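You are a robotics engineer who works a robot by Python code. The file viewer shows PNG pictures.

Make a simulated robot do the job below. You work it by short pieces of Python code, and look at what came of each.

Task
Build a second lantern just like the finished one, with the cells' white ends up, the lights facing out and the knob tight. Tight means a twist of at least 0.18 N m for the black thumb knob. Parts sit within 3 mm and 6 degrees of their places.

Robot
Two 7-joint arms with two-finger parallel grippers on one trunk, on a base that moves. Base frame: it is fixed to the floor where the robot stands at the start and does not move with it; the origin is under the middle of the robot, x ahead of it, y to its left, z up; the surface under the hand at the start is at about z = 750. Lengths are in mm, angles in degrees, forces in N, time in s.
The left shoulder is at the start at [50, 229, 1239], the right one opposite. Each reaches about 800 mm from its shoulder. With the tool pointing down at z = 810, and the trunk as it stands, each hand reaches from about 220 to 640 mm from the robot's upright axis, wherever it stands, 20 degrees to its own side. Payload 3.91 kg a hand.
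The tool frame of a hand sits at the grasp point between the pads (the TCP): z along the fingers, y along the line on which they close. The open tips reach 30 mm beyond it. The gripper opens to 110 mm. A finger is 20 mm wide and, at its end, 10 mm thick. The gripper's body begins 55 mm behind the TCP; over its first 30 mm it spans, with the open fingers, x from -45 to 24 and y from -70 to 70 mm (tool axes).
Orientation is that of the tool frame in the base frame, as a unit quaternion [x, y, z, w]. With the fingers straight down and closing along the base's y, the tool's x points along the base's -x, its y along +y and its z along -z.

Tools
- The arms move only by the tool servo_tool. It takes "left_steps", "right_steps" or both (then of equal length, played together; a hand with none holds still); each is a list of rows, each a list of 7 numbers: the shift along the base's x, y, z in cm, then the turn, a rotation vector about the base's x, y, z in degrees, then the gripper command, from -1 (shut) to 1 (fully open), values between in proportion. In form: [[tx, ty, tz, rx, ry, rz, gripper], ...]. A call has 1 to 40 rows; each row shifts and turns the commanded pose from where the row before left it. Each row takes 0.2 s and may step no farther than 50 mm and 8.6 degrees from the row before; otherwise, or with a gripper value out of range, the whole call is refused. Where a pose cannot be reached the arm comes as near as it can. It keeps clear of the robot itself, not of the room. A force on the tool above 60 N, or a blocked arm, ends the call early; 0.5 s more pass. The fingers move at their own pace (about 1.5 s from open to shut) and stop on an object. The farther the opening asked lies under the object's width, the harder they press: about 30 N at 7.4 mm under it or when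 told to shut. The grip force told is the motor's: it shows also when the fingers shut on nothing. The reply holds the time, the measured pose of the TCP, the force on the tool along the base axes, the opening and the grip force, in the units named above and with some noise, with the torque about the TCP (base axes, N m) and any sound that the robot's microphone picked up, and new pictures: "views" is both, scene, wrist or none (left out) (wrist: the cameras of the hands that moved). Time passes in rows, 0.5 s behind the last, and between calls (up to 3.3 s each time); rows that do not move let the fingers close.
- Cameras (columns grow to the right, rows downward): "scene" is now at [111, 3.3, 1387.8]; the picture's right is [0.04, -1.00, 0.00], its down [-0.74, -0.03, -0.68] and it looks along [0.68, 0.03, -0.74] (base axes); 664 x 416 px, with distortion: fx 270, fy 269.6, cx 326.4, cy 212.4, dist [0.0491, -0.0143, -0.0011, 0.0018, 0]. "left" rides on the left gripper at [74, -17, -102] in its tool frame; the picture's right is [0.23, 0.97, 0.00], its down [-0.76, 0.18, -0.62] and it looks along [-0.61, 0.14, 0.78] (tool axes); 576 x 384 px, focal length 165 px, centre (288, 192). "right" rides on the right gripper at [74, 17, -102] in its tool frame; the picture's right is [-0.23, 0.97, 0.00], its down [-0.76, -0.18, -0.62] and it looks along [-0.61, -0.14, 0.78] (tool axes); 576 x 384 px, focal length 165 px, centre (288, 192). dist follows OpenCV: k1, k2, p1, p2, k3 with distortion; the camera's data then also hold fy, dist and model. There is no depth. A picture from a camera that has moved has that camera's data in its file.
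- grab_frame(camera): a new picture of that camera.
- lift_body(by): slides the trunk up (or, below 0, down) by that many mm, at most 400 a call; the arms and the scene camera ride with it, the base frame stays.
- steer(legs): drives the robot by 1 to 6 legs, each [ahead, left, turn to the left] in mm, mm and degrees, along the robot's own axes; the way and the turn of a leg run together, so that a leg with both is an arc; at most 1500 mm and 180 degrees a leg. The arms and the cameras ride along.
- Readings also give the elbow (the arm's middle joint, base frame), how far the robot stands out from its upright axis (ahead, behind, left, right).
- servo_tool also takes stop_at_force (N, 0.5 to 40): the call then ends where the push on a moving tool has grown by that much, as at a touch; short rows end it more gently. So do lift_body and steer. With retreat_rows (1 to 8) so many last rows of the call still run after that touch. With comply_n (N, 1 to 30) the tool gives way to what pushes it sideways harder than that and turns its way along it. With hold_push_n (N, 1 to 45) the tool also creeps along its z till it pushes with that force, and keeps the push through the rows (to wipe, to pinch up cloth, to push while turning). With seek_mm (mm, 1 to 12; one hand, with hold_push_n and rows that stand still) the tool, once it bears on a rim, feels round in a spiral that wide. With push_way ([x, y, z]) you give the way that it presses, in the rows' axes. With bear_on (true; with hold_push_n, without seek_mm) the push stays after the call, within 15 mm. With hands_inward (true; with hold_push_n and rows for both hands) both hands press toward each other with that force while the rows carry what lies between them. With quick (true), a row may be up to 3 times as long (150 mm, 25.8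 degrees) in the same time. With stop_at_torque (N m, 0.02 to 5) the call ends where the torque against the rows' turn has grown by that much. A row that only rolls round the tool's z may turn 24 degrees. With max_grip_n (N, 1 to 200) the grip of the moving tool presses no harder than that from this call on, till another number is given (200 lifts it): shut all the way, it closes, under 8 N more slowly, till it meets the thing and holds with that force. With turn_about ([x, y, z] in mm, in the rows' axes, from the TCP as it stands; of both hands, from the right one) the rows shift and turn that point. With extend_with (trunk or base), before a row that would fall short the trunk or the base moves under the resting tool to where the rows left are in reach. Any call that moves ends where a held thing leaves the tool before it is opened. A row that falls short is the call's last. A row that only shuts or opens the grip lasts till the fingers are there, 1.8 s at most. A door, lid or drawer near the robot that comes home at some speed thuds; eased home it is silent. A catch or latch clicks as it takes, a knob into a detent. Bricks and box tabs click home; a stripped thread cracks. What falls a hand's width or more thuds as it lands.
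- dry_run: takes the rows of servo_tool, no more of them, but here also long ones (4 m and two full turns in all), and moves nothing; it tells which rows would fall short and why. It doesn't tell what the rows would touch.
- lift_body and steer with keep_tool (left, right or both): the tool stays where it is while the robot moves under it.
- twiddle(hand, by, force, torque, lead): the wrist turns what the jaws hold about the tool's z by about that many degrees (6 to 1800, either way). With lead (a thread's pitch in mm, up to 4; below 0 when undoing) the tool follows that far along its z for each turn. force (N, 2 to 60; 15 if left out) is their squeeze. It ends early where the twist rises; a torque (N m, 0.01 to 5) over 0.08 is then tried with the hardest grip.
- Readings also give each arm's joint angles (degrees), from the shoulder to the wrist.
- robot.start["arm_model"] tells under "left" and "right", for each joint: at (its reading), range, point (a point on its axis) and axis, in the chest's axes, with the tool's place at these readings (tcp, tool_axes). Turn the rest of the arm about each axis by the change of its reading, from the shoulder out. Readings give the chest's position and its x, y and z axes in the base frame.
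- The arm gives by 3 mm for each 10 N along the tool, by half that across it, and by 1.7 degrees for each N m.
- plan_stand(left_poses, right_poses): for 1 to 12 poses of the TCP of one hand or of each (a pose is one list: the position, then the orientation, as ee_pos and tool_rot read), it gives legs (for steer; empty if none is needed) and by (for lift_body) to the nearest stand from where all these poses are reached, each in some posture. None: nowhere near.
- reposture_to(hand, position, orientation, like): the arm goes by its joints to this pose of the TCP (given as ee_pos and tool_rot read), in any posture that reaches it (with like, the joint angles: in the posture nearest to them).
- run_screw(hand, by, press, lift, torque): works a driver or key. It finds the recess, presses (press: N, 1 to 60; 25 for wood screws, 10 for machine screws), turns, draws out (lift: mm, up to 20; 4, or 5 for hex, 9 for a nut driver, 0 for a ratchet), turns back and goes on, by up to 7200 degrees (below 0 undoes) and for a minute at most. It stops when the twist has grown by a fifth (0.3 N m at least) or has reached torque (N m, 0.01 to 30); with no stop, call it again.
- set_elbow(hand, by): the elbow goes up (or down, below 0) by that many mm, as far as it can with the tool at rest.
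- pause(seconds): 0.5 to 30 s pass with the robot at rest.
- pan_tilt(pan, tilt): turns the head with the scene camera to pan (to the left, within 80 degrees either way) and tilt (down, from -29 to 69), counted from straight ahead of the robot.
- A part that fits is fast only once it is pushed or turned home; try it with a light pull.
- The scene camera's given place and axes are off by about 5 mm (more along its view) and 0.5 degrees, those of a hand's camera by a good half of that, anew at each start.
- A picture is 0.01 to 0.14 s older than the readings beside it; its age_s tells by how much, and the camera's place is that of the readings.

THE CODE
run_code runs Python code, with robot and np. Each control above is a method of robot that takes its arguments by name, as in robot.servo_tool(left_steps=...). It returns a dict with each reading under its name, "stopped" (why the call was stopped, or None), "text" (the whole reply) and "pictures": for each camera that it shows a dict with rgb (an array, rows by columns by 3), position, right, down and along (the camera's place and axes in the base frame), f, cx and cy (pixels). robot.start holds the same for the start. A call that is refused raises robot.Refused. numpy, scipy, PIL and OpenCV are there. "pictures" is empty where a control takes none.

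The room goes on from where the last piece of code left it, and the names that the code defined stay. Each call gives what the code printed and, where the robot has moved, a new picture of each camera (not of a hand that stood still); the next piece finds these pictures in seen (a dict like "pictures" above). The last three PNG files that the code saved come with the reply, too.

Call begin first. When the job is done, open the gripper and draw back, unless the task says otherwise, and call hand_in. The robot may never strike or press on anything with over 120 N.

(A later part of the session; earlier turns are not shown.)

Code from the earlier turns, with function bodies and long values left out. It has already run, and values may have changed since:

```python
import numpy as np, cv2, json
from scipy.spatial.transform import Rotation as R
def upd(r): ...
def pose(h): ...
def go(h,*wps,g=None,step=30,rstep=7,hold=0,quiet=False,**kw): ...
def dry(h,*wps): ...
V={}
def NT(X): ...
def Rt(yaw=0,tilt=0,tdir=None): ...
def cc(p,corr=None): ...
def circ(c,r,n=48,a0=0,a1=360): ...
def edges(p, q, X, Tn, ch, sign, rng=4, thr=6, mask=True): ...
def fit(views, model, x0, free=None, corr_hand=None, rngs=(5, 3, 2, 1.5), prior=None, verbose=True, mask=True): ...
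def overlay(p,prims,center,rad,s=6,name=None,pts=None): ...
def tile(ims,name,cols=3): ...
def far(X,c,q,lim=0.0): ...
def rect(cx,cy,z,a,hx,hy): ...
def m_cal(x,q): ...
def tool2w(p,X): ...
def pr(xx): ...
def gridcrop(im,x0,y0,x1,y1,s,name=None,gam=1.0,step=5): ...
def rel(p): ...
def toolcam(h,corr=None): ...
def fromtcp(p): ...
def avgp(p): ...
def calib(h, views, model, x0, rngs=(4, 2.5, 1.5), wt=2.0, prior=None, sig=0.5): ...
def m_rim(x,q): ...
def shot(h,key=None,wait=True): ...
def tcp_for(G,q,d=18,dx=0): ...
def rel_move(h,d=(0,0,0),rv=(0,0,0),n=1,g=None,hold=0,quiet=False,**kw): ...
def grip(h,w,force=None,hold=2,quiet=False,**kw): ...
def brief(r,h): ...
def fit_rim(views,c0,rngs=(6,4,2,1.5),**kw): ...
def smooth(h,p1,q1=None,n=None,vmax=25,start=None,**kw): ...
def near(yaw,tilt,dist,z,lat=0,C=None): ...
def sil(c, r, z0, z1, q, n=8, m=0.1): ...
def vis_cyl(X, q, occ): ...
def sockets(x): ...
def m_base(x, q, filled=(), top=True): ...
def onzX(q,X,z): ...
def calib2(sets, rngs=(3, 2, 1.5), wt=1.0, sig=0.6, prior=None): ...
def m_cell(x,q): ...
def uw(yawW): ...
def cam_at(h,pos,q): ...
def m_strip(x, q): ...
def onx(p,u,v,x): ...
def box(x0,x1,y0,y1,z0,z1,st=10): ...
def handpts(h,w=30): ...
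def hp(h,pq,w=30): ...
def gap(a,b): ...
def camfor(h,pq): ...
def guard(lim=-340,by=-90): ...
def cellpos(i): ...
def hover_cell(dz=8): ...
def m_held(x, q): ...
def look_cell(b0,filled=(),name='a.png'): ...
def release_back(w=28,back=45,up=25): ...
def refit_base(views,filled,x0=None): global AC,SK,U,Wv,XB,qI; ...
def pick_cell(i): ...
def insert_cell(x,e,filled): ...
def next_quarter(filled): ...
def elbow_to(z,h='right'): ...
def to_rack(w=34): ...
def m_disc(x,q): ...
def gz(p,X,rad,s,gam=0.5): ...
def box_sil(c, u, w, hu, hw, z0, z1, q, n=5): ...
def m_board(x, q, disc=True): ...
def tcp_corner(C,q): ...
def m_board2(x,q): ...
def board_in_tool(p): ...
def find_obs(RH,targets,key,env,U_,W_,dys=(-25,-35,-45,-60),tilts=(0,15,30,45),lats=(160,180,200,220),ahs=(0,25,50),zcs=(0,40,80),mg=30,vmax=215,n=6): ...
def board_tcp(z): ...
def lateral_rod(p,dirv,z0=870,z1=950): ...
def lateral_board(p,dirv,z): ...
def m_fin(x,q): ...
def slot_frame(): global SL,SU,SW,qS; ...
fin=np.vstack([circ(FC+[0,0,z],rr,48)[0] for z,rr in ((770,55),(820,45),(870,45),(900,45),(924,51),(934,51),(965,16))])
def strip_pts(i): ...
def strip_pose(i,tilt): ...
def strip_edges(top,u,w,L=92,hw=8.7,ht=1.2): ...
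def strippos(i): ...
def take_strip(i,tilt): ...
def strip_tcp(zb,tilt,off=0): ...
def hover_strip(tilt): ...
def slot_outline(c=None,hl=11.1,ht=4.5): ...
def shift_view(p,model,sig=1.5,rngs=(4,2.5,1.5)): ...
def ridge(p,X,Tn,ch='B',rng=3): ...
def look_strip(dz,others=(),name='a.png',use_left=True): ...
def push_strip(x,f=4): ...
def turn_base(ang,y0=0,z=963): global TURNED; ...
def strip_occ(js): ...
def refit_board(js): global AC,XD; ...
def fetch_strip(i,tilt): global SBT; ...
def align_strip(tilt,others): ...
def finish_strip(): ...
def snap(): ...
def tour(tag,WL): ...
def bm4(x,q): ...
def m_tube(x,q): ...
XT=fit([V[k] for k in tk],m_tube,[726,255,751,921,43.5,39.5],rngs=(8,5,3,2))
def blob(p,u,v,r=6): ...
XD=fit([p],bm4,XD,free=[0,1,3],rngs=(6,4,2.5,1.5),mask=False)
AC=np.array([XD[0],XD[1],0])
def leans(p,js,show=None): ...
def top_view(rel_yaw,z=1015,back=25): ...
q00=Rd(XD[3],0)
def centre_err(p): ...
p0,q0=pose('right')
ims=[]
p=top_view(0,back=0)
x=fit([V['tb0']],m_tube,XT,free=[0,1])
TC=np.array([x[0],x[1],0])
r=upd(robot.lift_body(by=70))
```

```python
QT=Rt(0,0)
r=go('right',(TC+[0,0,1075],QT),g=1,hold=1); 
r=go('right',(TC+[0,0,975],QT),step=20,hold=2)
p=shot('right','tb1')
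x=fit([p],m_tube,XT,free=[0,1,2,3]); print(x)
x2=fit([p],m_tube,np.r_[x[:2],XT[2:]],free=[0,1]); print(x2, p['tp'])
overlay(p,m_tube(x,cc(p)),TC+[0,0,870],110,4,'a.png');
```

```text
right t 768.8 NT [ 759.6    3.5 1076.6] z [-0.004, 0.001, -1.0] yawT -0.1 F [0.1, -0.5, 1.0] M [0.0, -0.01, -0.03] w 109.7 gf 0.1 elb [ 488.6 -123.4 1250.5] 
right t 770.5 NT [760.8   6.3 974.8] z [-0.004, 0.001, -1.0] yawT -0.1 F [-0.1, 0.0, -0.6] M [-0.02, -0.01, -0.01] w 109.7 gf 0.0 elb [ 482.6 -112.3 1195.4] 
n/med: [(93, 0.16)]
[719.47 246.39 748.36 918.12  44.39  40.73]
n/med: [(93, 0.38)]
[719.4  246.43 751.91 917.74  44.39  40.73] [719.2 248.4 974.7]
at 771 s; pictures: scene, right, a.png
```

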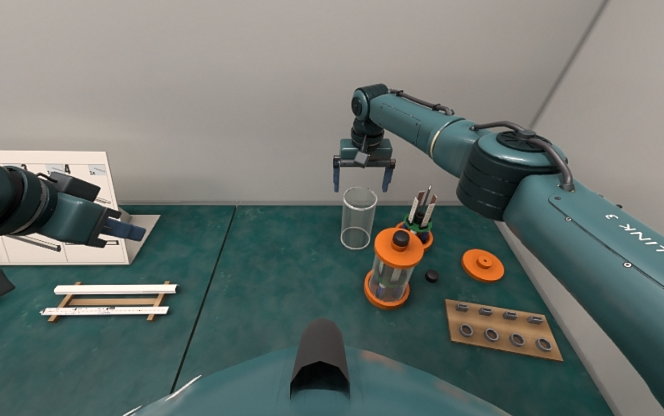

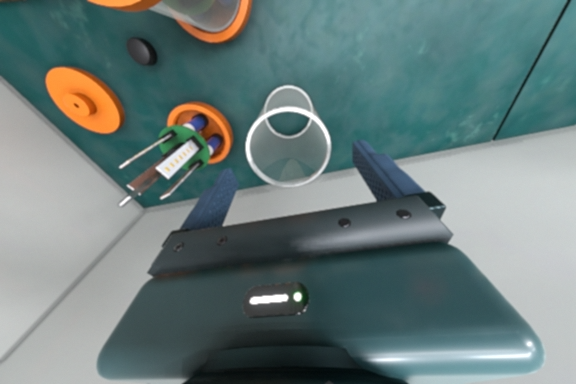

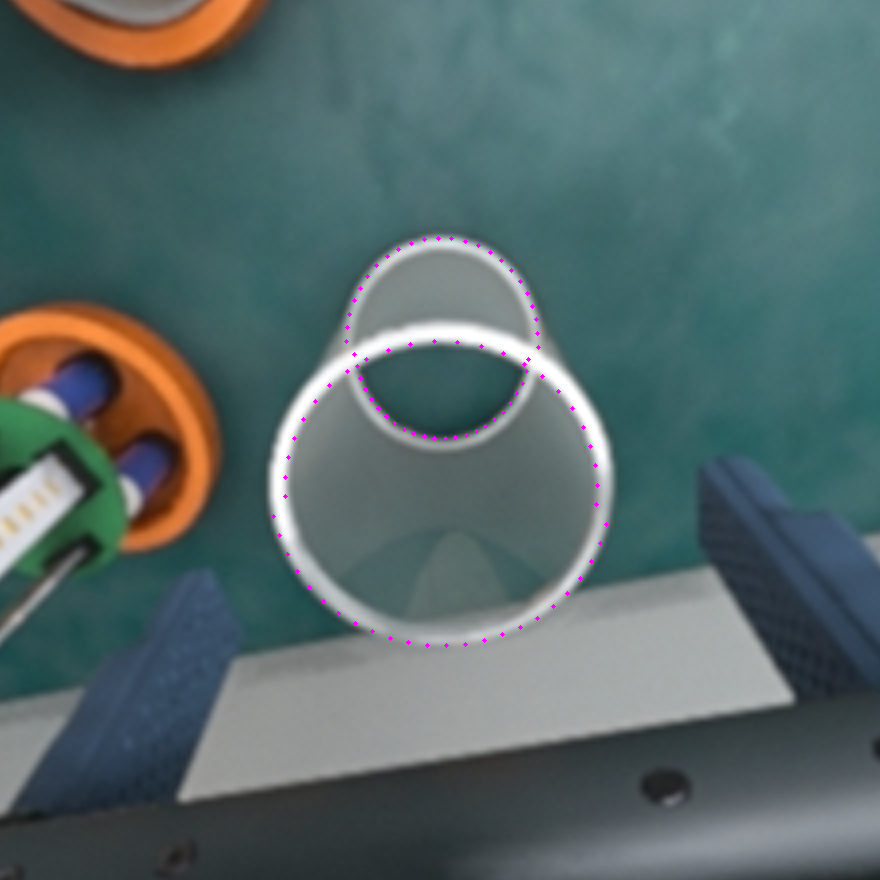

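```python
XT=np.array([719.4,246.4,749.5,918.0,44.39,40.73]); TC=np.array([719.4,246.4,0])
r=smooth('right',TC+[0,0,912],QT,vmax=14,stop_at_force=5) 
r=rel_move('right',hold=1,quiet=True)
p=shot('right','tb2')
x=fit([p],m_tube,XT,free=[0,1,2,3]); print(x, p['tp'], np.degrees((pose('right')[1]*QT.inv()).as_rotvec()))
overlay(p,m_tube(x,cc(p)),TC+[0,0,890],110,4,'a.png');
```

```text
right t 774.2 NT [759.1   3.1 911.3] z [0.001, -0.004, -1.0] yawT 0.0 F [0.3, 0.2, -0.2] M [-0.01, -0.04, -0.01] w 109.7 gf 0.1 elb [ 478.1  -81.9 1164.7] 
n/med: [(64, 0.16)]
[718.28 247.07 751.49 920.16  44.39  40.73] [720.  244.1 913.5] [-0.11 -0.02  0.04]
at 775 s; pictures: scene, right, a.png
```

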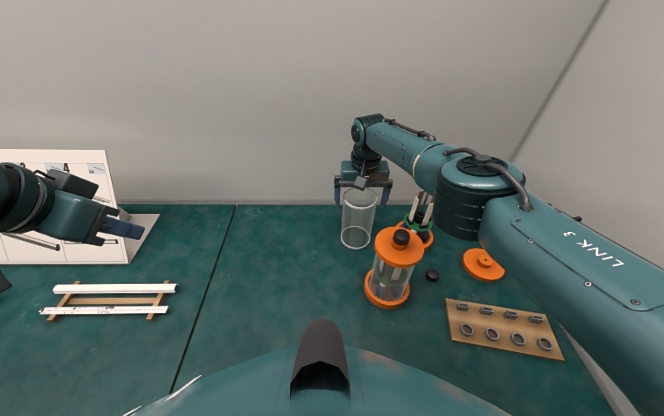

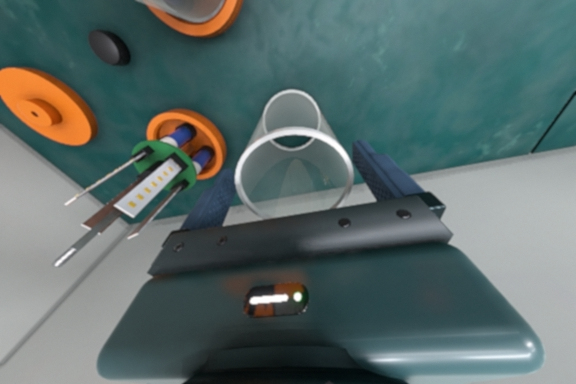

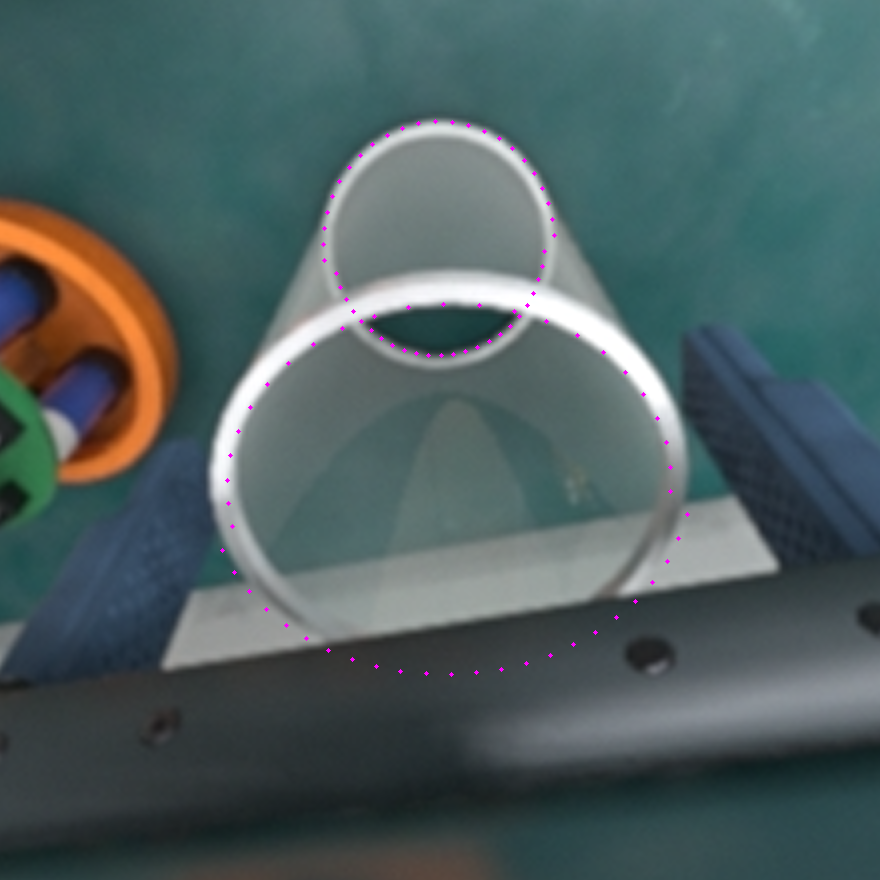

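```python
for k in range(3):
    e=np.r_[x[:2],0]-p['tp']*[1,1,0]
    print('e',e)
    if np.linalg.norm(e)<1.0: break
    r=rel_move('right',e,n=1,hold=2,quiet=True)
    p=shot('right','tb2'); x=fit([p],m_tube,XT,free=[0,1,2,3]); print(x,p['tp'])
r=grip('right',93,hold=2)
r0=upd(robot.pause(seconds=0.8)); F0=np.array(r0['right_ft_force']); print(F0)
r=grip('right',0,force=18,hold=6)
p=shot('right','tb3'); x=fit([p],m_tube,XT,free=[0,1,2,3]); print(x,p['tp'])
overlay(p,m_tube(x,cc(p)),TC+[0,0,890],110,4,'a.png');
```

```text
e [-1.72  2.97  0.  ]
n/med: [(62, 0.16)]
[718.15 247.56 751.5  920.48  44.39  40.73] [717.3 248.5 913.3]
e [ 0.85 -0.94  0.  ]
n/med: [(62, 0.13)]
[718.49 247.38 750.71 919.59  44.39  40.73] [718.5 247.4 913.5]
e [-0.01 -0.02  0.  ]
right t 778.6 NT [759.9   5.4 913.5] z [0.0, -0.002, -1.0] yawT 0.0 F [-0.5, -0.5, 0.0] M [-0.01, 0.01, 0.02] w 93.0 gf 0.1 elb [ 477.   -72.  1163.5] 
[ 0.3 -0.6 -0.6]
right t 781.2 NT [759.9   5.2 913.5] z [0.0, -0.002, -1.0] yawT 0.0 F [-0.6, -0.1, -0.5] M [0.02, -0.02, -0.02] w 87.6 gf 17.9 elb [ 477.   -72.  1163.5] 
n/med: [(61, 0.15)]
[718.41 247.51 750.81 919.95  44.39  40.73] [718.6 247.3 913.5]
at 782 s; pictures: scene, right, a.png
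```

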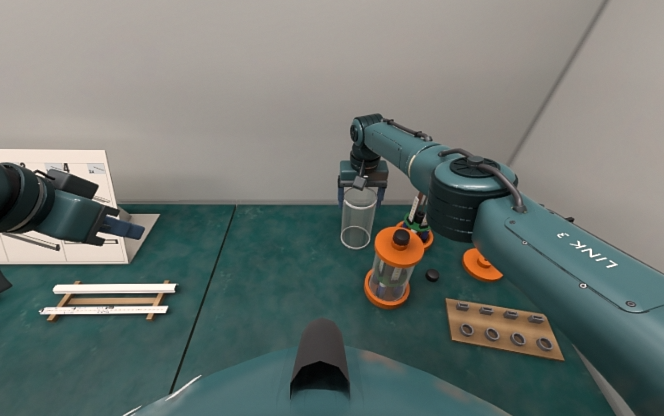

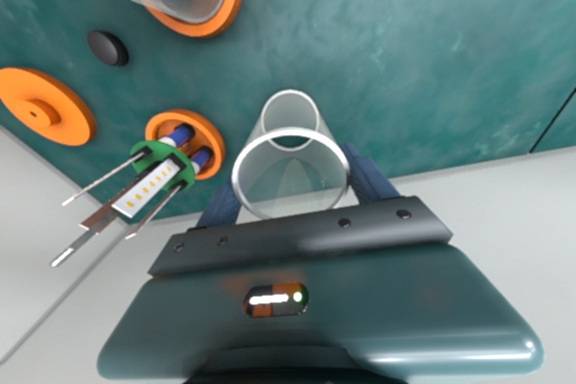

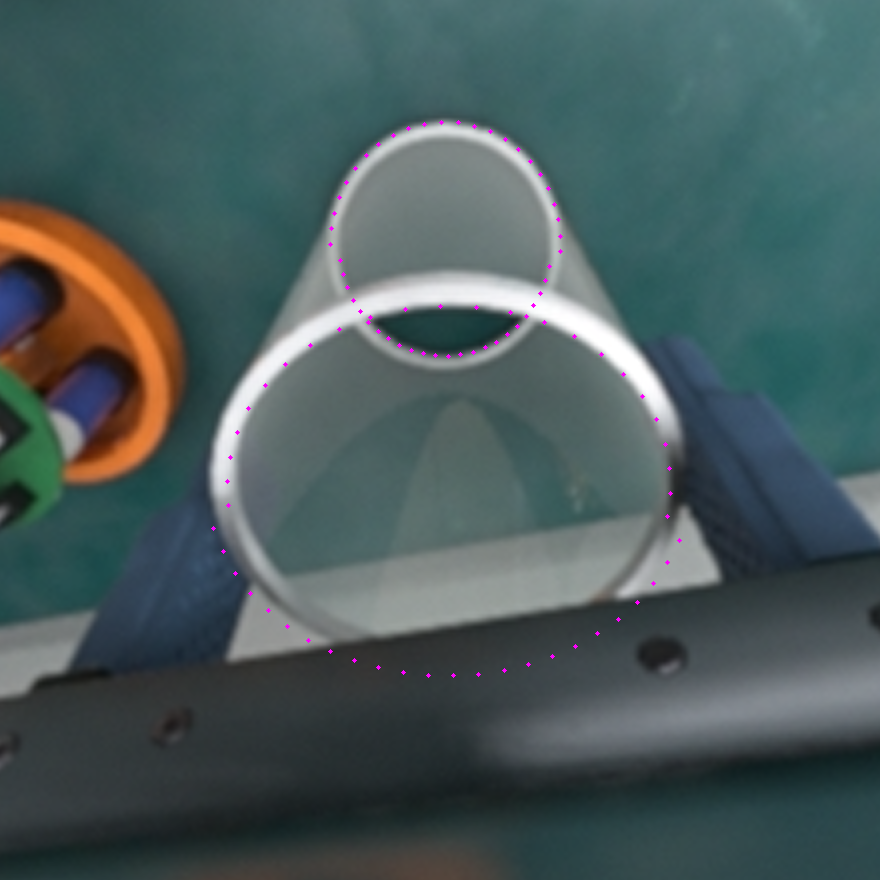

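```python
pg,qg=pose('right'); print(pg)
r=smooth('right',pg+[0,0,25],QT,vmax=8)
r=upd(robot.pause(seconds=0.6)); print(r['right_ft_force'])
r=smooth('right',pg*[1,1,0]+[0,0,1145],QT,vmax=28)
p=shot('right','tb4')
def m_tube2(x,q):
    # bottom centre x[0:3], top centre x[3:6]
    out=[]; ax=(x[3:6]-x[0:3]); ax=ax/np.linalg.norm(ax)
    Rr=R.from_rotvec(np.cross([0,0,1],ax))
    for k,c in enumerate((x[0:3],x[3:6])):
        for rad,sg in ((x[6],1),(x[7],-1)):
            X,Tn=circ([0,0,0],rad,64); X=Rr.apply(X)+c; Tn=Rr.apply(Tn)
            f_=far(X,c,q,0)
            vis=(f_ if k==1 else ~f_) if sg==1 else (f_ if k==0 else ~f_)
            out.append((X,Tn,'R',sg,10,vis))
    return out
print(R)
tp=p['tp']; x0=np.r_[tp+[0,0,-163],tp+[0,0,6],44.39,40.73]
x=fit([p],m_tube2,x0,free=range(6),prior=lambda x:(x[:6]-x0[:6])/8); print(x[:3]-tp,x[3:6]-tp)
pp=V['tb3']; x0=np.r_[pp['tp']+[0,0,-163],pp['tp']+[0,0,6],44.39,40.73]
xx=fit([pp],m_tube2,x0,free=range(6),prior=lambda x:(x[:6]-x0[:6])/8); print(xx[:3]-pp['tp'],xx[3:6]-pp['tp'])
overlay(p,m_tube2(x,cc(p)),tp+[0,0,-25],110,4,'a.png');
```

```text
[718.6 247.3 913.5]
right t 783.0 NT [760.4   4.3 936.7] z [0.001, -0.004, -1.0] yawT 0.0 F [-0.3, 0.9, -0.3] M [-0.01, -0.02, -0.02] w 87.6 gf 18.1 elb [ 483.5  -99.6 1182.1] 
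[0.6, 0.0, -1.8]
right t 786.3 NT [ 757.4    6.  1147.2] z [0.0, -0.002, -1.0] yawT 0.0 F [-0.5, -1.0, -1.4] M [0.0, -0.03, 0.0] w 87.6 gf 17.7 elb [ 483.3  -98.3 1278.9] 
<class 'scipy.spatial.transform._rotation.Rotation'>
n/med: [(87, 0.17)]
[  -0.75    0.51 -162.31] [1.24 1.39 0.11]
n/med: [(83, 0.09)]
[  -0.42   -0.05 -161.67] [0.31 0.36 4.62]
at 787 s; pictures: scene, right, a.png
```

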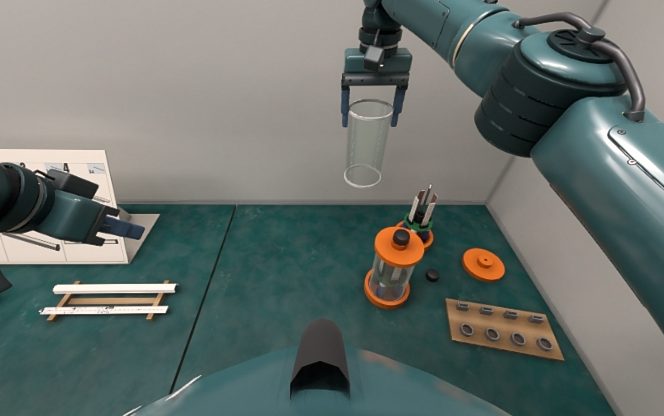

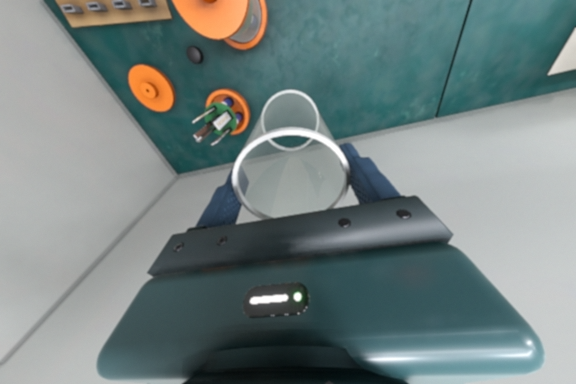

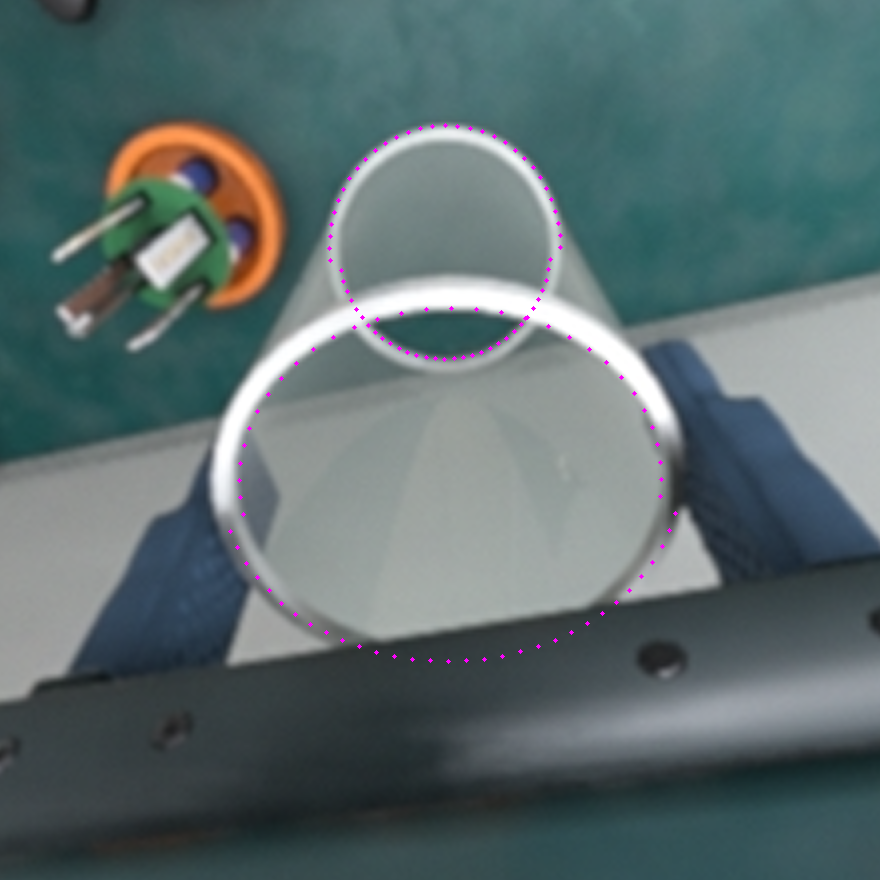

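```python
TB=np.array([-0.6,0.3,-162.5])
r=smooth('right',AC+[0,0,1147]-TB*[1,1,0],QT,vmax=25); guard(-345,-40)
r=smooth('right',AC+[0,0,1103]-TB*[1,1,0],QT,vmax=12)
r=rel_move('right',hold=1,quiet=True)
p=shot('right','tb5')
def tube_bot(p):
    tp=p['tp']; x0=np.r_[tp+TB,tp+[0,0,5.5],44.39,40.73]
    mod=lambda x,q:m_tube2(x,q)[:2]
    x=fit([p],mod,x0,free=[0,1],verbose=False,rngs=(2.5,1.5)); return x
x=tube_bot(p); print(x[:3],x[:3]-p['tp'])
q,d=shift_view(p,lambda q:bm4(XD,q),sig=3); print('board shift',d)
pr=m_tube2(x,cc(p))[:2]+[(m[0]+d,)+m[1:] for m in bm4(XD,cc(p))]
overlay(p,pr,AC+[0,0,900],55,8,'a.png');
```

```text
right t 789.4 NT [ 759.7 -165.  1145.1] z [0.001, 0.006, -1.0] yawT 0.0 F [-0.7, -0.4, -2.0] M [0.0, 0.0, 0.02] w 87.6 gf 17.5 elb [ 468.6 -226.5 1283.2] 
right t 790.9 NT [ 757.4 -167.6 1103. ] z [0.004, -0.001, -1.0] yawT 0.0 F [0.9, 0.2, -1.7] M [0.01, -0.03, 0.01] w 87.6 gf 18.2 elb [ 469.1 -245.6 1260.6] 
[770.82  82.76 940.9 ] [  -0.48    0.16 -162.5 ]
board shift [-1.55  1.09  0.51]
at 792 s; pictures: scene, right, a.png
```

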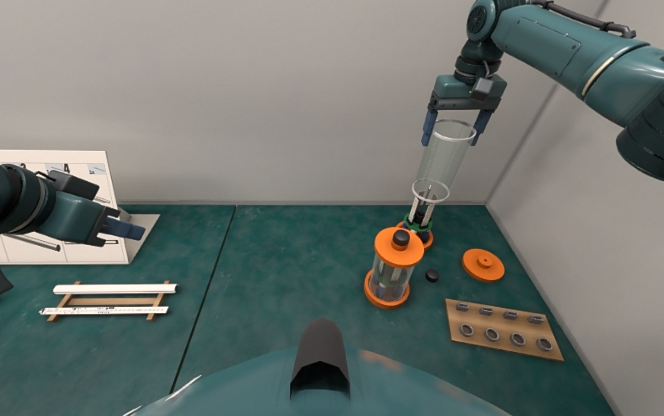

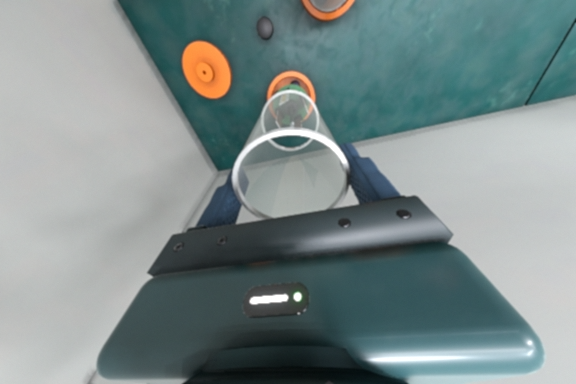

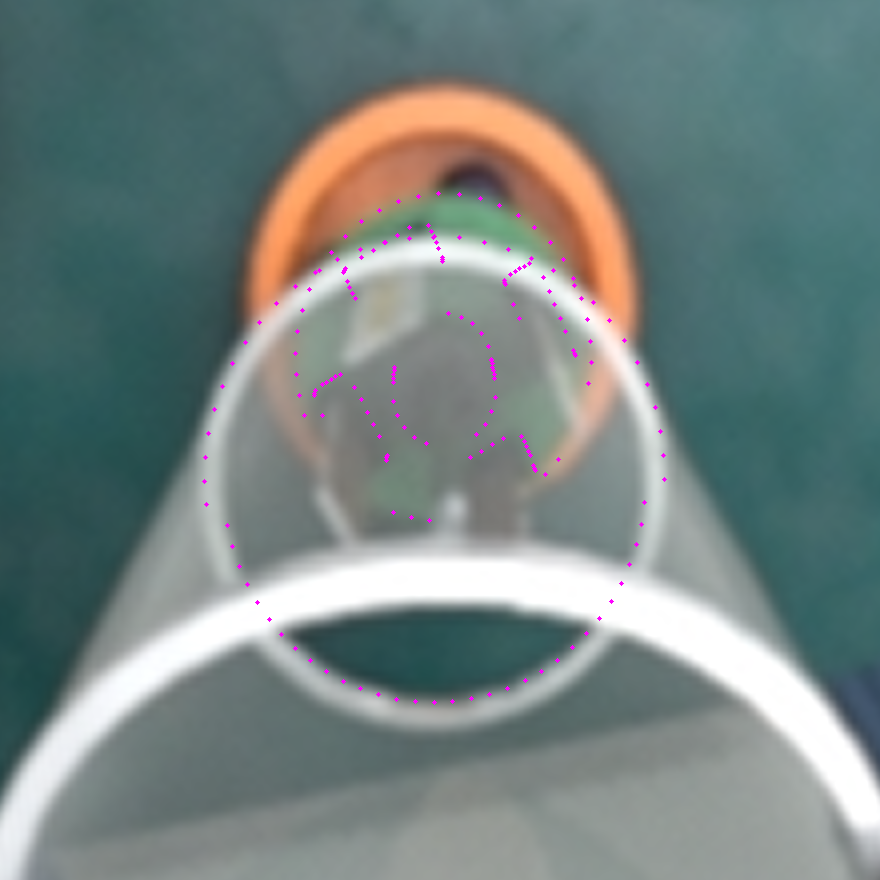

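```python
tgt=AC+np.array([-1.0,1.0,0])-TB*[1,1,0]
r=go('right',(tgt+[0,0,1103],QT),hold=1)
r=smooth('right',tgt+[0,0,1016],QT,vmax=12,stop_at_force=3)
r=rel_move('right',hold=1,quiet=False)
p=shot('right','tb6')
x=tube_bot(p); print(x[:3],x[:3]-p['tp'])
q,d=shift_view(p,lambda q:bm4(XD,q),sig=3); print('board shift',d)
pr=m_tube2(x,cc(p))[:2]+[(m[0]+d,)+m[1:] for m in bm4(XD,cc(p))[:1]]
overlay(p,pr,AC+[0,0,830],55,8,'a.png');
```

```text
right t 792.5 NT [ 755.6 -165.9 1104.5] z [0.003, 0.005, -1.0] yawT 0.0 F [-0.1, -0.8, -2.0] M [0.0, -0.01, 0.04] w 87.6 gf 17.8 elb [ 466.1 -245.3 1258.8] 
right t 796.7 NT [ 757.2 -165.1 1014.3] z [-0.004, 0.001, -1.0] yawT -0.1 F [0.3, -1.1, -1.6] M [-0.03, 0.02, 0.03] w 87.6 gf 17.7 elb [ 465.4 -242.9 1219.8] 
right t 797.2 NT [ 757.2 -165.4 1014.3] z [-0.004, 0.001, -1.0] yawT -0.1 F [-1.3, -0.3, -2.0] M [0.02, -0.02, 0.0] w 87.6 gf 18.0 elb [ 465.4 -242.9 1219.8] 
[768.88  85.76 851.9 ] [  -1.52    0.86 -162.5 ]
board shift [-5.77 -3.42 -0.05]
at 798 s; pictures: scene, right, a.png
```

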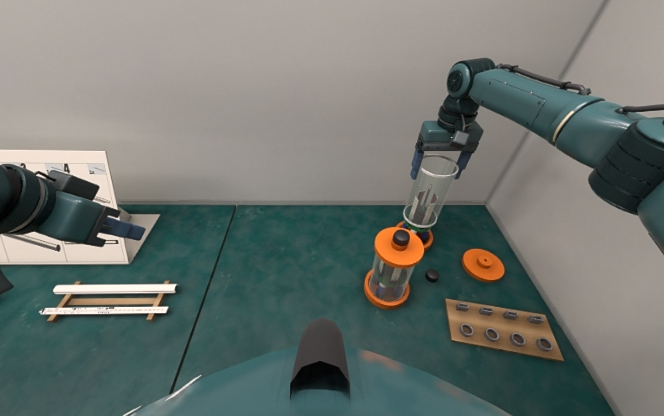

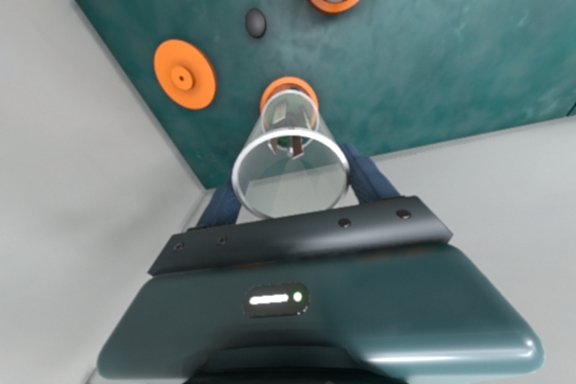

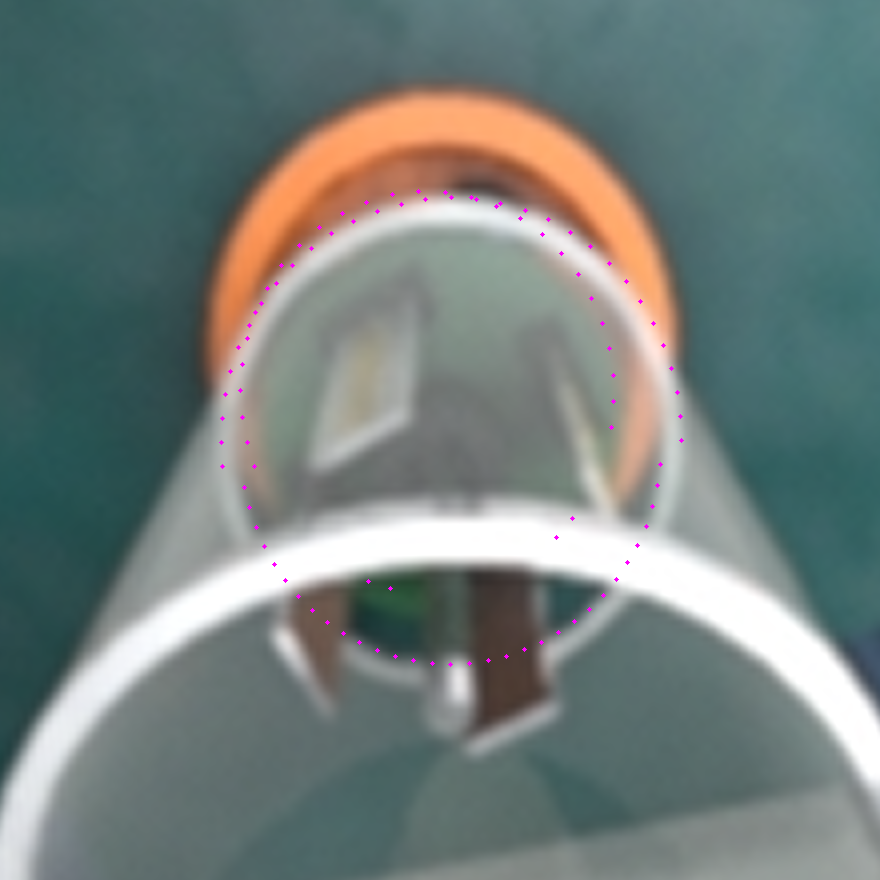

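```python
def m_b2(x,q,tb=None):
    c=np.array([x[0],x[1],773.5]); cb=np.array([x[0],x[1],750.97]); out=[]
    def free(X,mg=3.5):
        if tb is None: return np.ones(len(X),bool)
        # not hidden by the tube (bottom centre tb)
        P=q['position']; ok=np.ones(len(X),bool)
        for z in np.linspace(tb[2],tb[2]+168,12):
            s=(z-P[2])/(X[:,2]-P[2]); Y=P+(X-P)*s[:,None]
            ok&=(np.hypot(*(Y-tb)[:,:2].T)>44+mg)|(s>1)
        return ok
    X,Tn=circ(cb,54.64,72); out.append((X,Tn,'RG',1,10,~far(X,cb,q,-0.5)&free(X)))
    X,Tn=circ(c,55.23,72); out.append((X,Tn,'R',1,15,far(X,c,q,-0.3)&free(X)))
    X,Tn=circ(c,46.67,72); out.append((X,Tn,'G',-1,8,~far(X,c,q,0.0)&free(X)))
    return out
def tube_err(p,name='a.png'):
    x=tube_bot(p); mod=lambda y,q:m_b2(y,q,x[:3])
    b=fit([p],mod,AC[:2],rngs=(3,2,1.5))
    print('tube',x[:3],'base',b,'err',b-x[:2],'errNT',NT(np.r_[b-x[:2],0])[:2])
    if name: overlay(p,m_tube2(x,cc(p))[:2]+mod(b,cc(p)),AC+[0,0,max(x[2]-20,775)],55,8,name)
    return np.r_[b-x[:2],0]
for k in ['tb0']:
    print(k,fit([V[k]],lambda y,q:m_b2(y,q),AC[:2],rngs=(3,2,1.5)), AC[:2]+shift_view(V[k],lambda q:bm4(XD,q),sig=3)[1][:2])
tube_err(V['tb5'],None); e=tube_err(p)
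```

```text
n/med: [(83, 0.25)]
tb0 [768.85  84.11] [769.35  84.05]
n/med: [(59, 0.33)]
tube [770.82  82.76 940.9 ] base [767.92  84.88] err [-2.9   2.11] errNT [-2.1  2.9]
n/med: [(50, 0.21)]
tube [768.88  85.76 851.9 ] base [769.52  83.93] err [ 0.64 -1.83] errNT [ 0.  -1.9]
at 798 s; pictures: a.png
```

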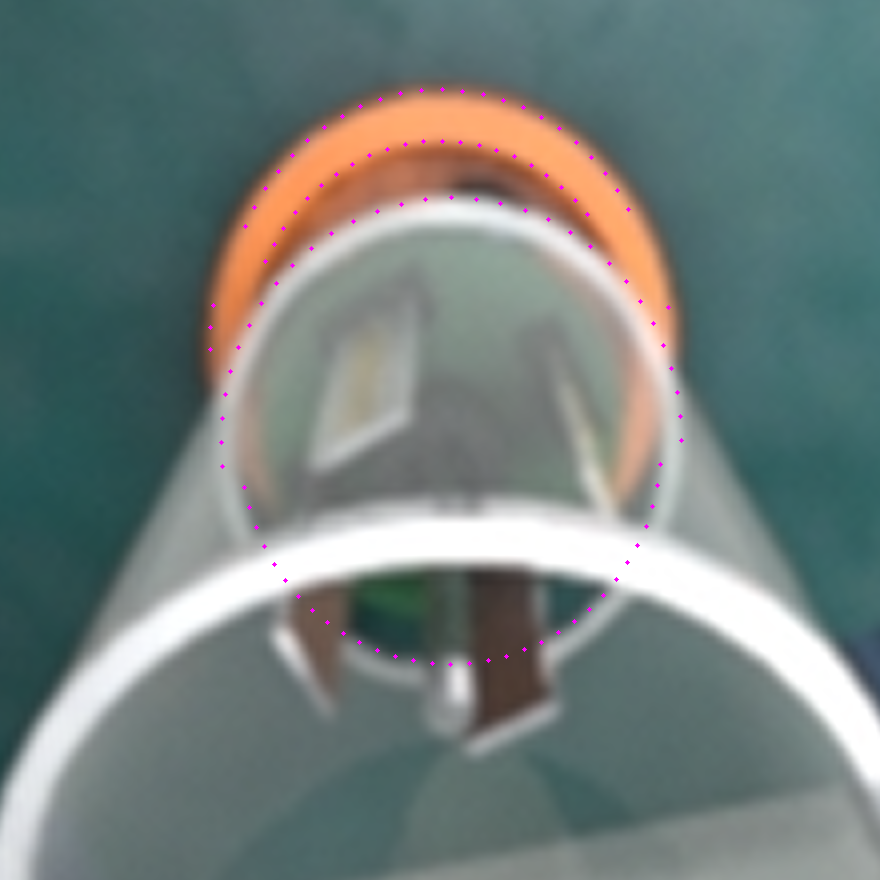

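```python
r=rel_move('right',e+[0,0,-15],n=3,hold=1,stop_at_force=3)
p=shot('right','tb7'); e=tube_err(p)
```

```text
right t 798.8 NT [ 756.7 -168.1  999.5] z [-0.004, 0.001, -1.0] yawT -0.1 F [-0.2, -0.5, -1.9] M [-0.03, 0.0, 0.01] w 87.6 gf 17.9 elb [ 468.8 -242.  1209. ] 
n/med: [(50, 0.15)]
tube [770.07  82.87 837.3 ] base [769.    83.21] err [-1.07  0.34] errNT [-0.9  0.7]
at 799 s; pictures: scene, right, a.png
```

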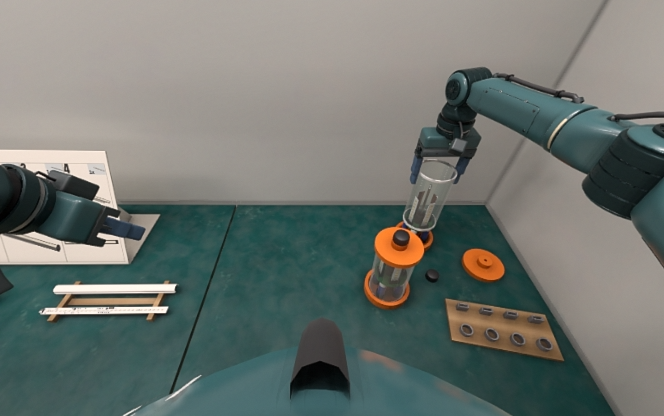

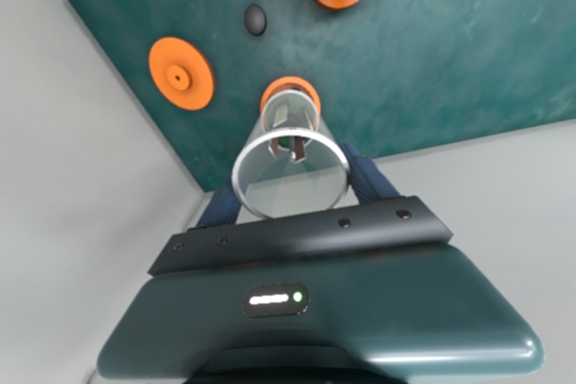

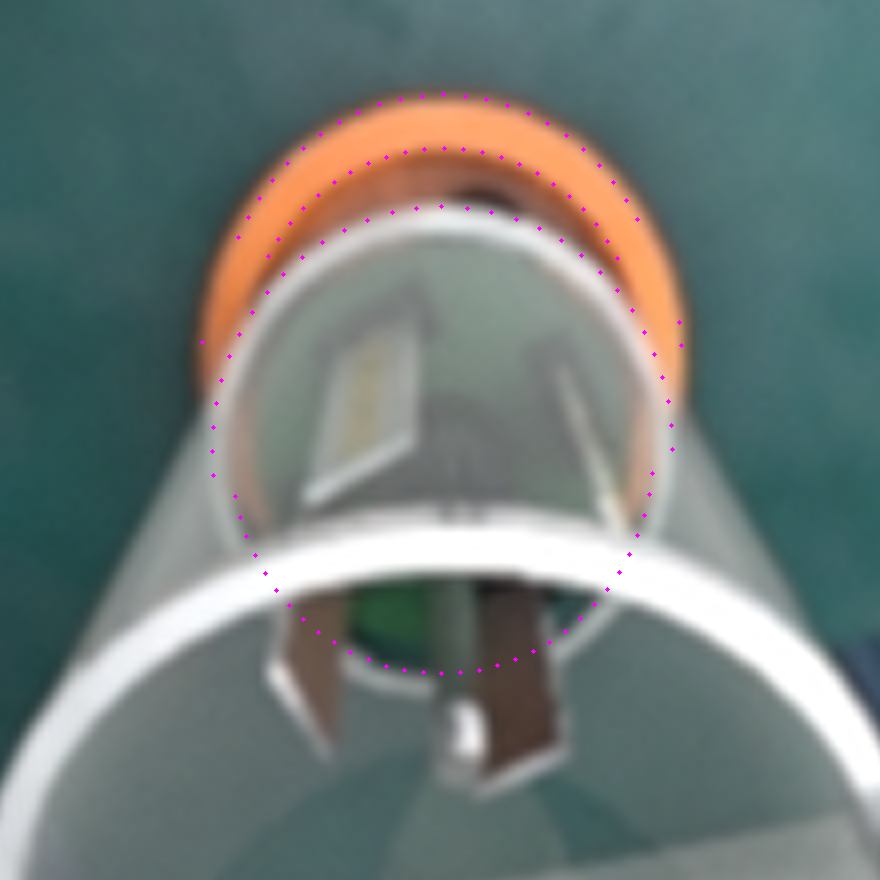

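```python
r=rel_move('right',e*0.6+[0,0,-16],n=5,hold=1,stop_at_force=2.5)
p=shot('right','tb8'); e=tube_err(p)
if not r['stopped']:
    r=rel_move('right',e*0.6+[0,0,-38],n=8,hold=1,stop_at_force=2.5)
    p=shot('right','tb9'); e=tube_err(p,'b.png')
```

```text
right t 800.7 NT [ 756.  -165.7  983. ] z [-0.005, 0.003, -1.0] yawT -0.1 F [-0.5, -0.3, -1.6] M [-0.02, 0.02, -0.03] w 87.6 gf 17.6 elb [ 467.8 -243.4 1202.7] 
n/med: [(47, 0.25)]
tube [768.91  84.61 820.6 ] base [768.8   84.52] err [-0.11 -0.09] errNT [-0.1 -0. ]
right t 803.1 NT [ 756.5 -166.1  945.1] z [-0.004, 0.001, -1.0] yawT -0.1 F [-0.2, 0.6, -1.5] M [0.02, 0.03, 0.02] w 87.6 gf 17.7 elb [ 468.5 -238.6 1183. ] 
n/med: [(27, 0.32)]
tube [768.66  84.43 782.8 ] base [769.26  85.23] err [0.6 0.8] errNT [0.8 0.6]
at 804 s; pictures: scene, right, a.png, b.png
```

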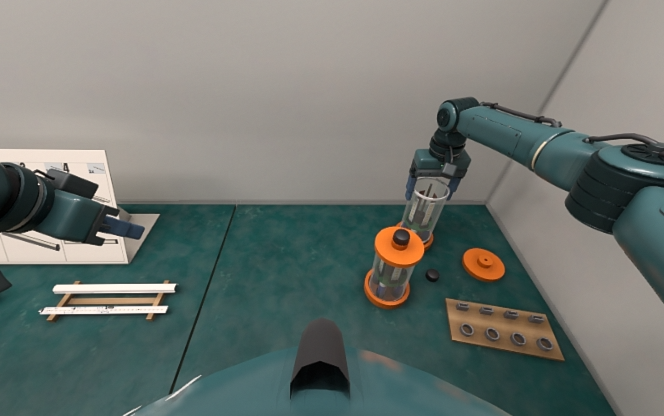

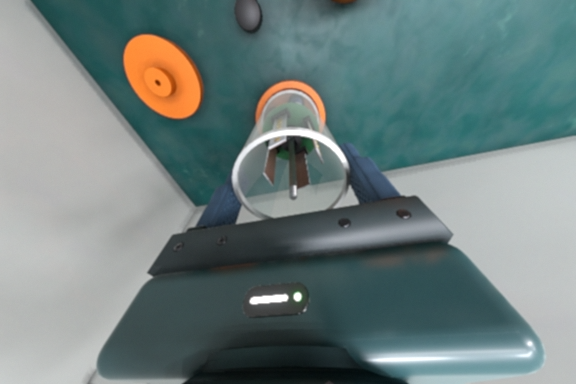

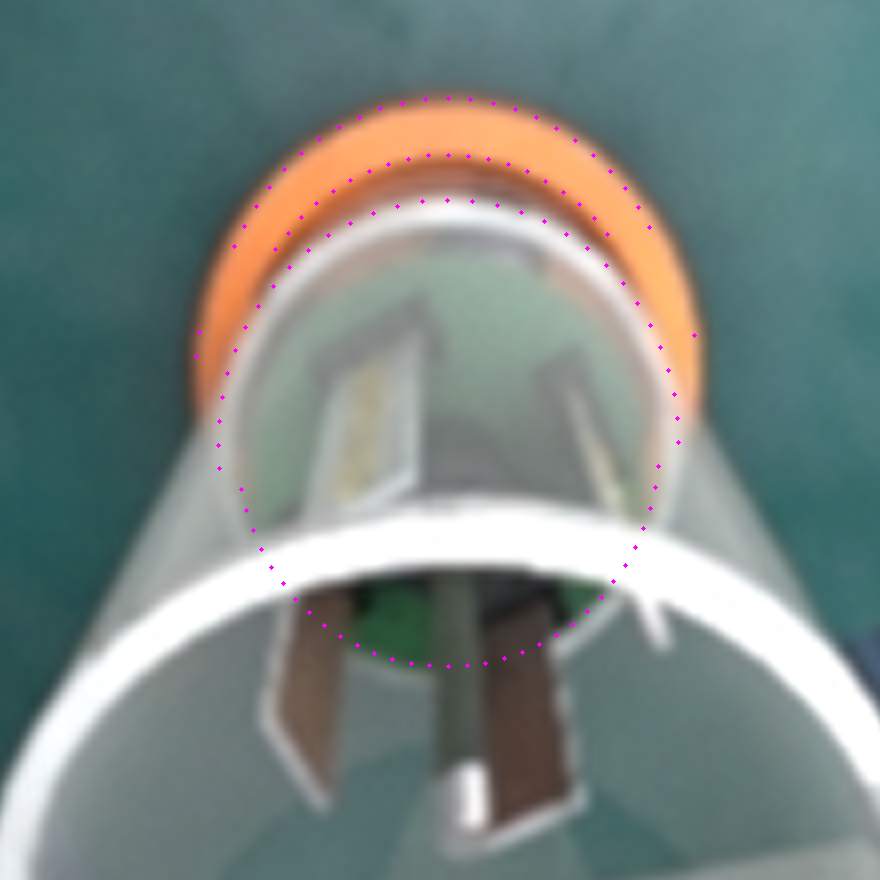

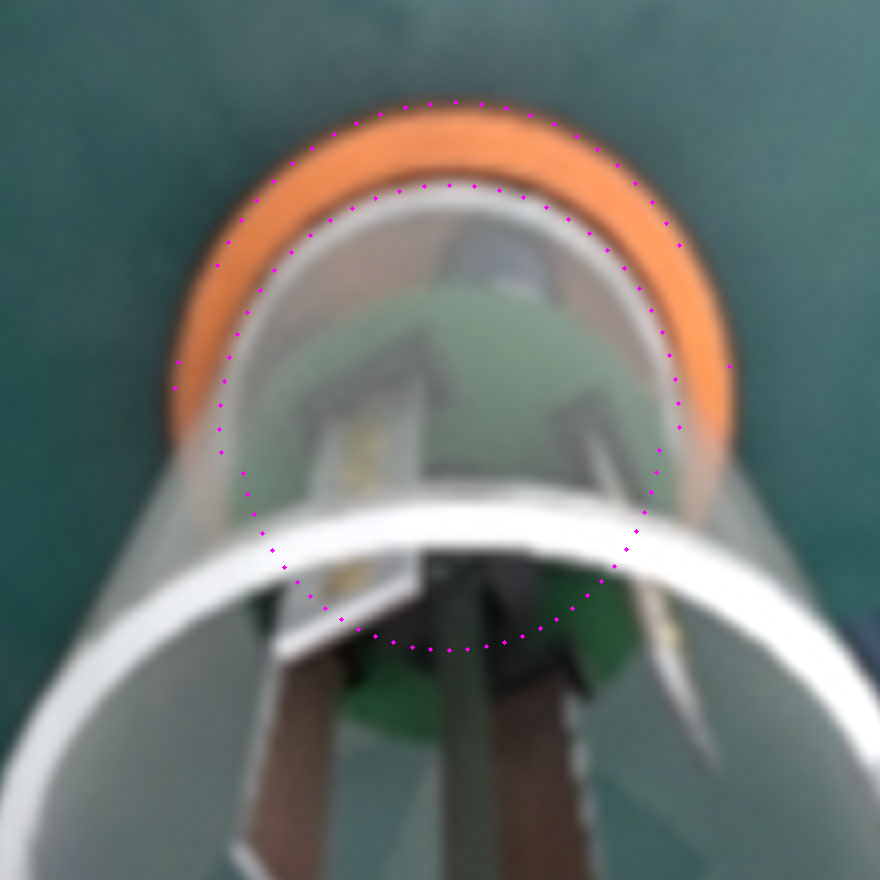

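```python
r=rel_move('right',e*0.5+[0,0,-5],n=2,hold=0,stop_at_force=3)
r=rel_move('right',[0,0,-24],n=16,hold=0,stop_at_force=4)
print(r['stopped'])
r=upd(robot.pause(seconds=0.6)); brief(r,'right')
p=shot('right','tb10'); e=tube_err(p)
```

```text
right t 804.5 NT [ 756.4 -166.6  940. ] z [-0.005, 0.003, -1.0] yawT -0.1 F [-0.2, -0.3, -1.1] M [0.04, -0.01, 0.01] w 87.6 gf 17.5 elb [ 470.  -231.7 1182.2] 
right t 807.7 NT [ 756.6 -165.6  925.6] z [-0.004, 0.001, -1.0] yawT -0.1 F [-0.8, -0.5, -1.3] M [0.02, 0.0, 0.01] w 87.6 gf 17.7 elb [ 467.8 -228.6 1171.8] STOP stopped in row 14 (right hand): the force on the tool changed by as much as was asked; the commanded pose now lies on the row's line, as far along as the tool got
stopped in row 14 (right hand): the force on the tool changed by as much as was asked; the commanded pose now lies on the row's line, as far along as the tool got
right t 808.3 NT [ 755.8 -165.8  926. ] z [-0.009, 0.007, -1.0] yawT -0.1 F [-0.8, -0.2, -0.3] M [0.08, -0.01, 0.0] w 87.6 gf 17.7 elb [ 467.9 -228.3 1171.8] 
n/med: [(52, 0.12)]
tube [770.12  84.52 763.4 ] base [768.41  84.45] err [-1.71 -0.07] errNT [-1.6  0.5]
at 809 s; pictures: scene, right, a.png
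```

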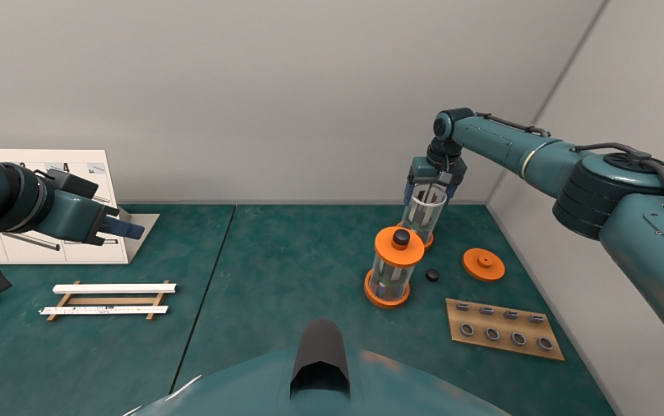

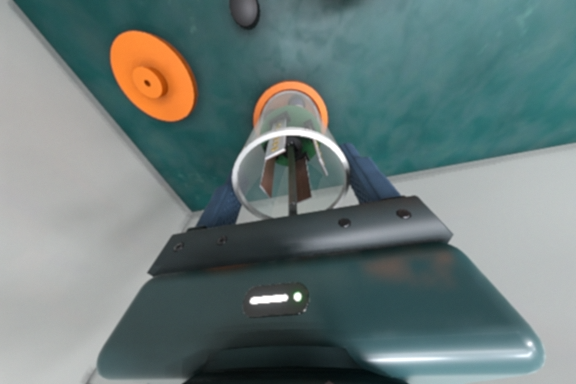

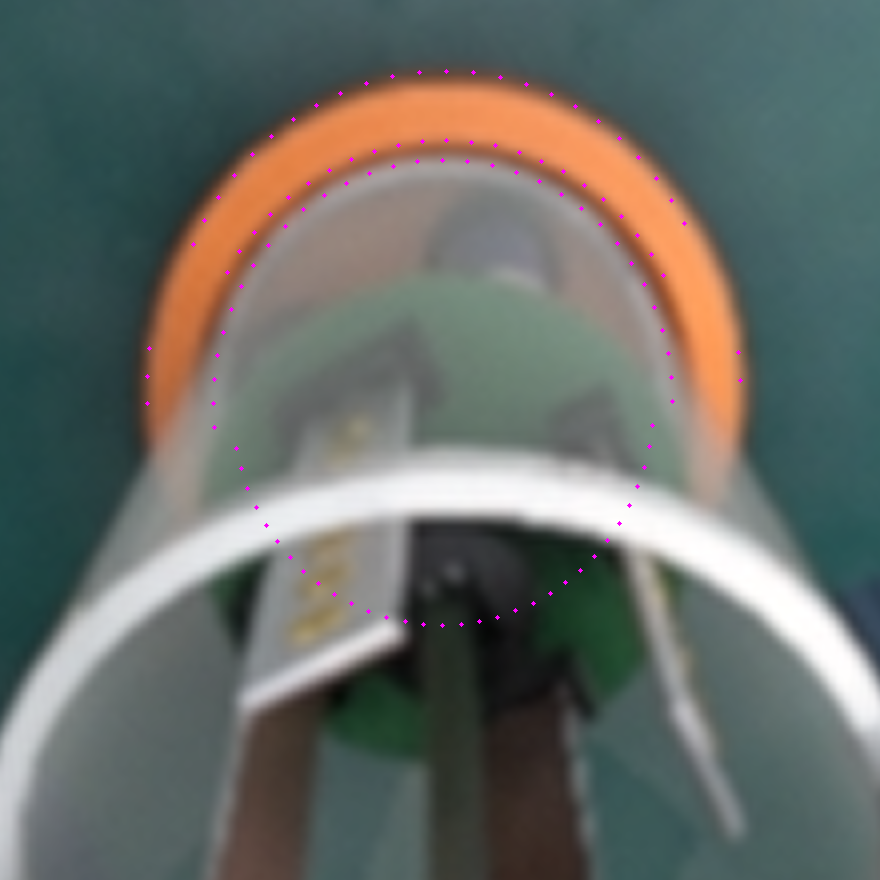

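```python
r=grip('right',95,hold=3)
r=grip('right',110,hold=2)
p0,q0=pose('right')
r=smooth('right',p0*[1,1,0]+[0,0,1012],QT,vmax=18)
ims=[]
p=top_view(0,back=0); print('0:',leans(p,[0,1,2,3],ims), centre_err(p)); V['tb11']=p
x0=np.r_[AC+[0,0,762],AC+[0,0,930],44.39,40.73]
x=fit([p],lambda x,q:m_tube2(x,q)[2:],x0,free=[3,4,5]); print(x)
ims.append(overlay(p,m_tube2(x,cc(p))[2:],AC+[0,0,885],45,8))
tile(ims,'a.png',2)
```

```text
right t 809.9 NT [ 755.7 -165.6  925.8] z [-0.004, -0.001, -1.0] yawT 0.0 F [0.0, 1.3, -0.8] M [0.01, 0.03, 0.0] w 94.8 gf 0.1 elb [ 467.9 -228.3 1171.8] 
right t 810.9 NT [ 755.7 -165.6  925.9] z [-0.004, -0.001, -1.0] yawT 0.0 F [-0.1, -0.5, -0.8] M [0.01, 0.01, -0.01] w 109.9 gf 0.1 elb [ 467.9 -228.3 1171.8] 
right t 812.9 NT [ 754.7 -166.5 1009.5] z [-0.004, -0.003, -1.0] yawT 0.2 F [0.4, 1.0, -0.8] M [-0.03, -0.02, 0.01] w 109.9 gf 0.0 elb [ 466.5 -247.  1213. ] 
right t 814.2 NT [ 759.9 -165.8 1016.7] z [0.004, 0.001, -1.0] yawT 13.8 F [0.2, 0.4, 0.9] M [0.02, 0.03, 0.0] w 76.2 gf 0.0 elb [ 467.3 -246.6 1217.6] 
0: ({0: -2.8, 1: 0.4, 2: -0.7, 3: -2.0}, array([-1.02,  0.1 ,  0.03])) [-3.18 -0.62  0.  ]
n/med: [(64, 0.19)]
[770.14  84.06 762.   769.34  84.11 928.36  44.39  40.73]
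at 815 s; pictures: scene, right, a.png
```

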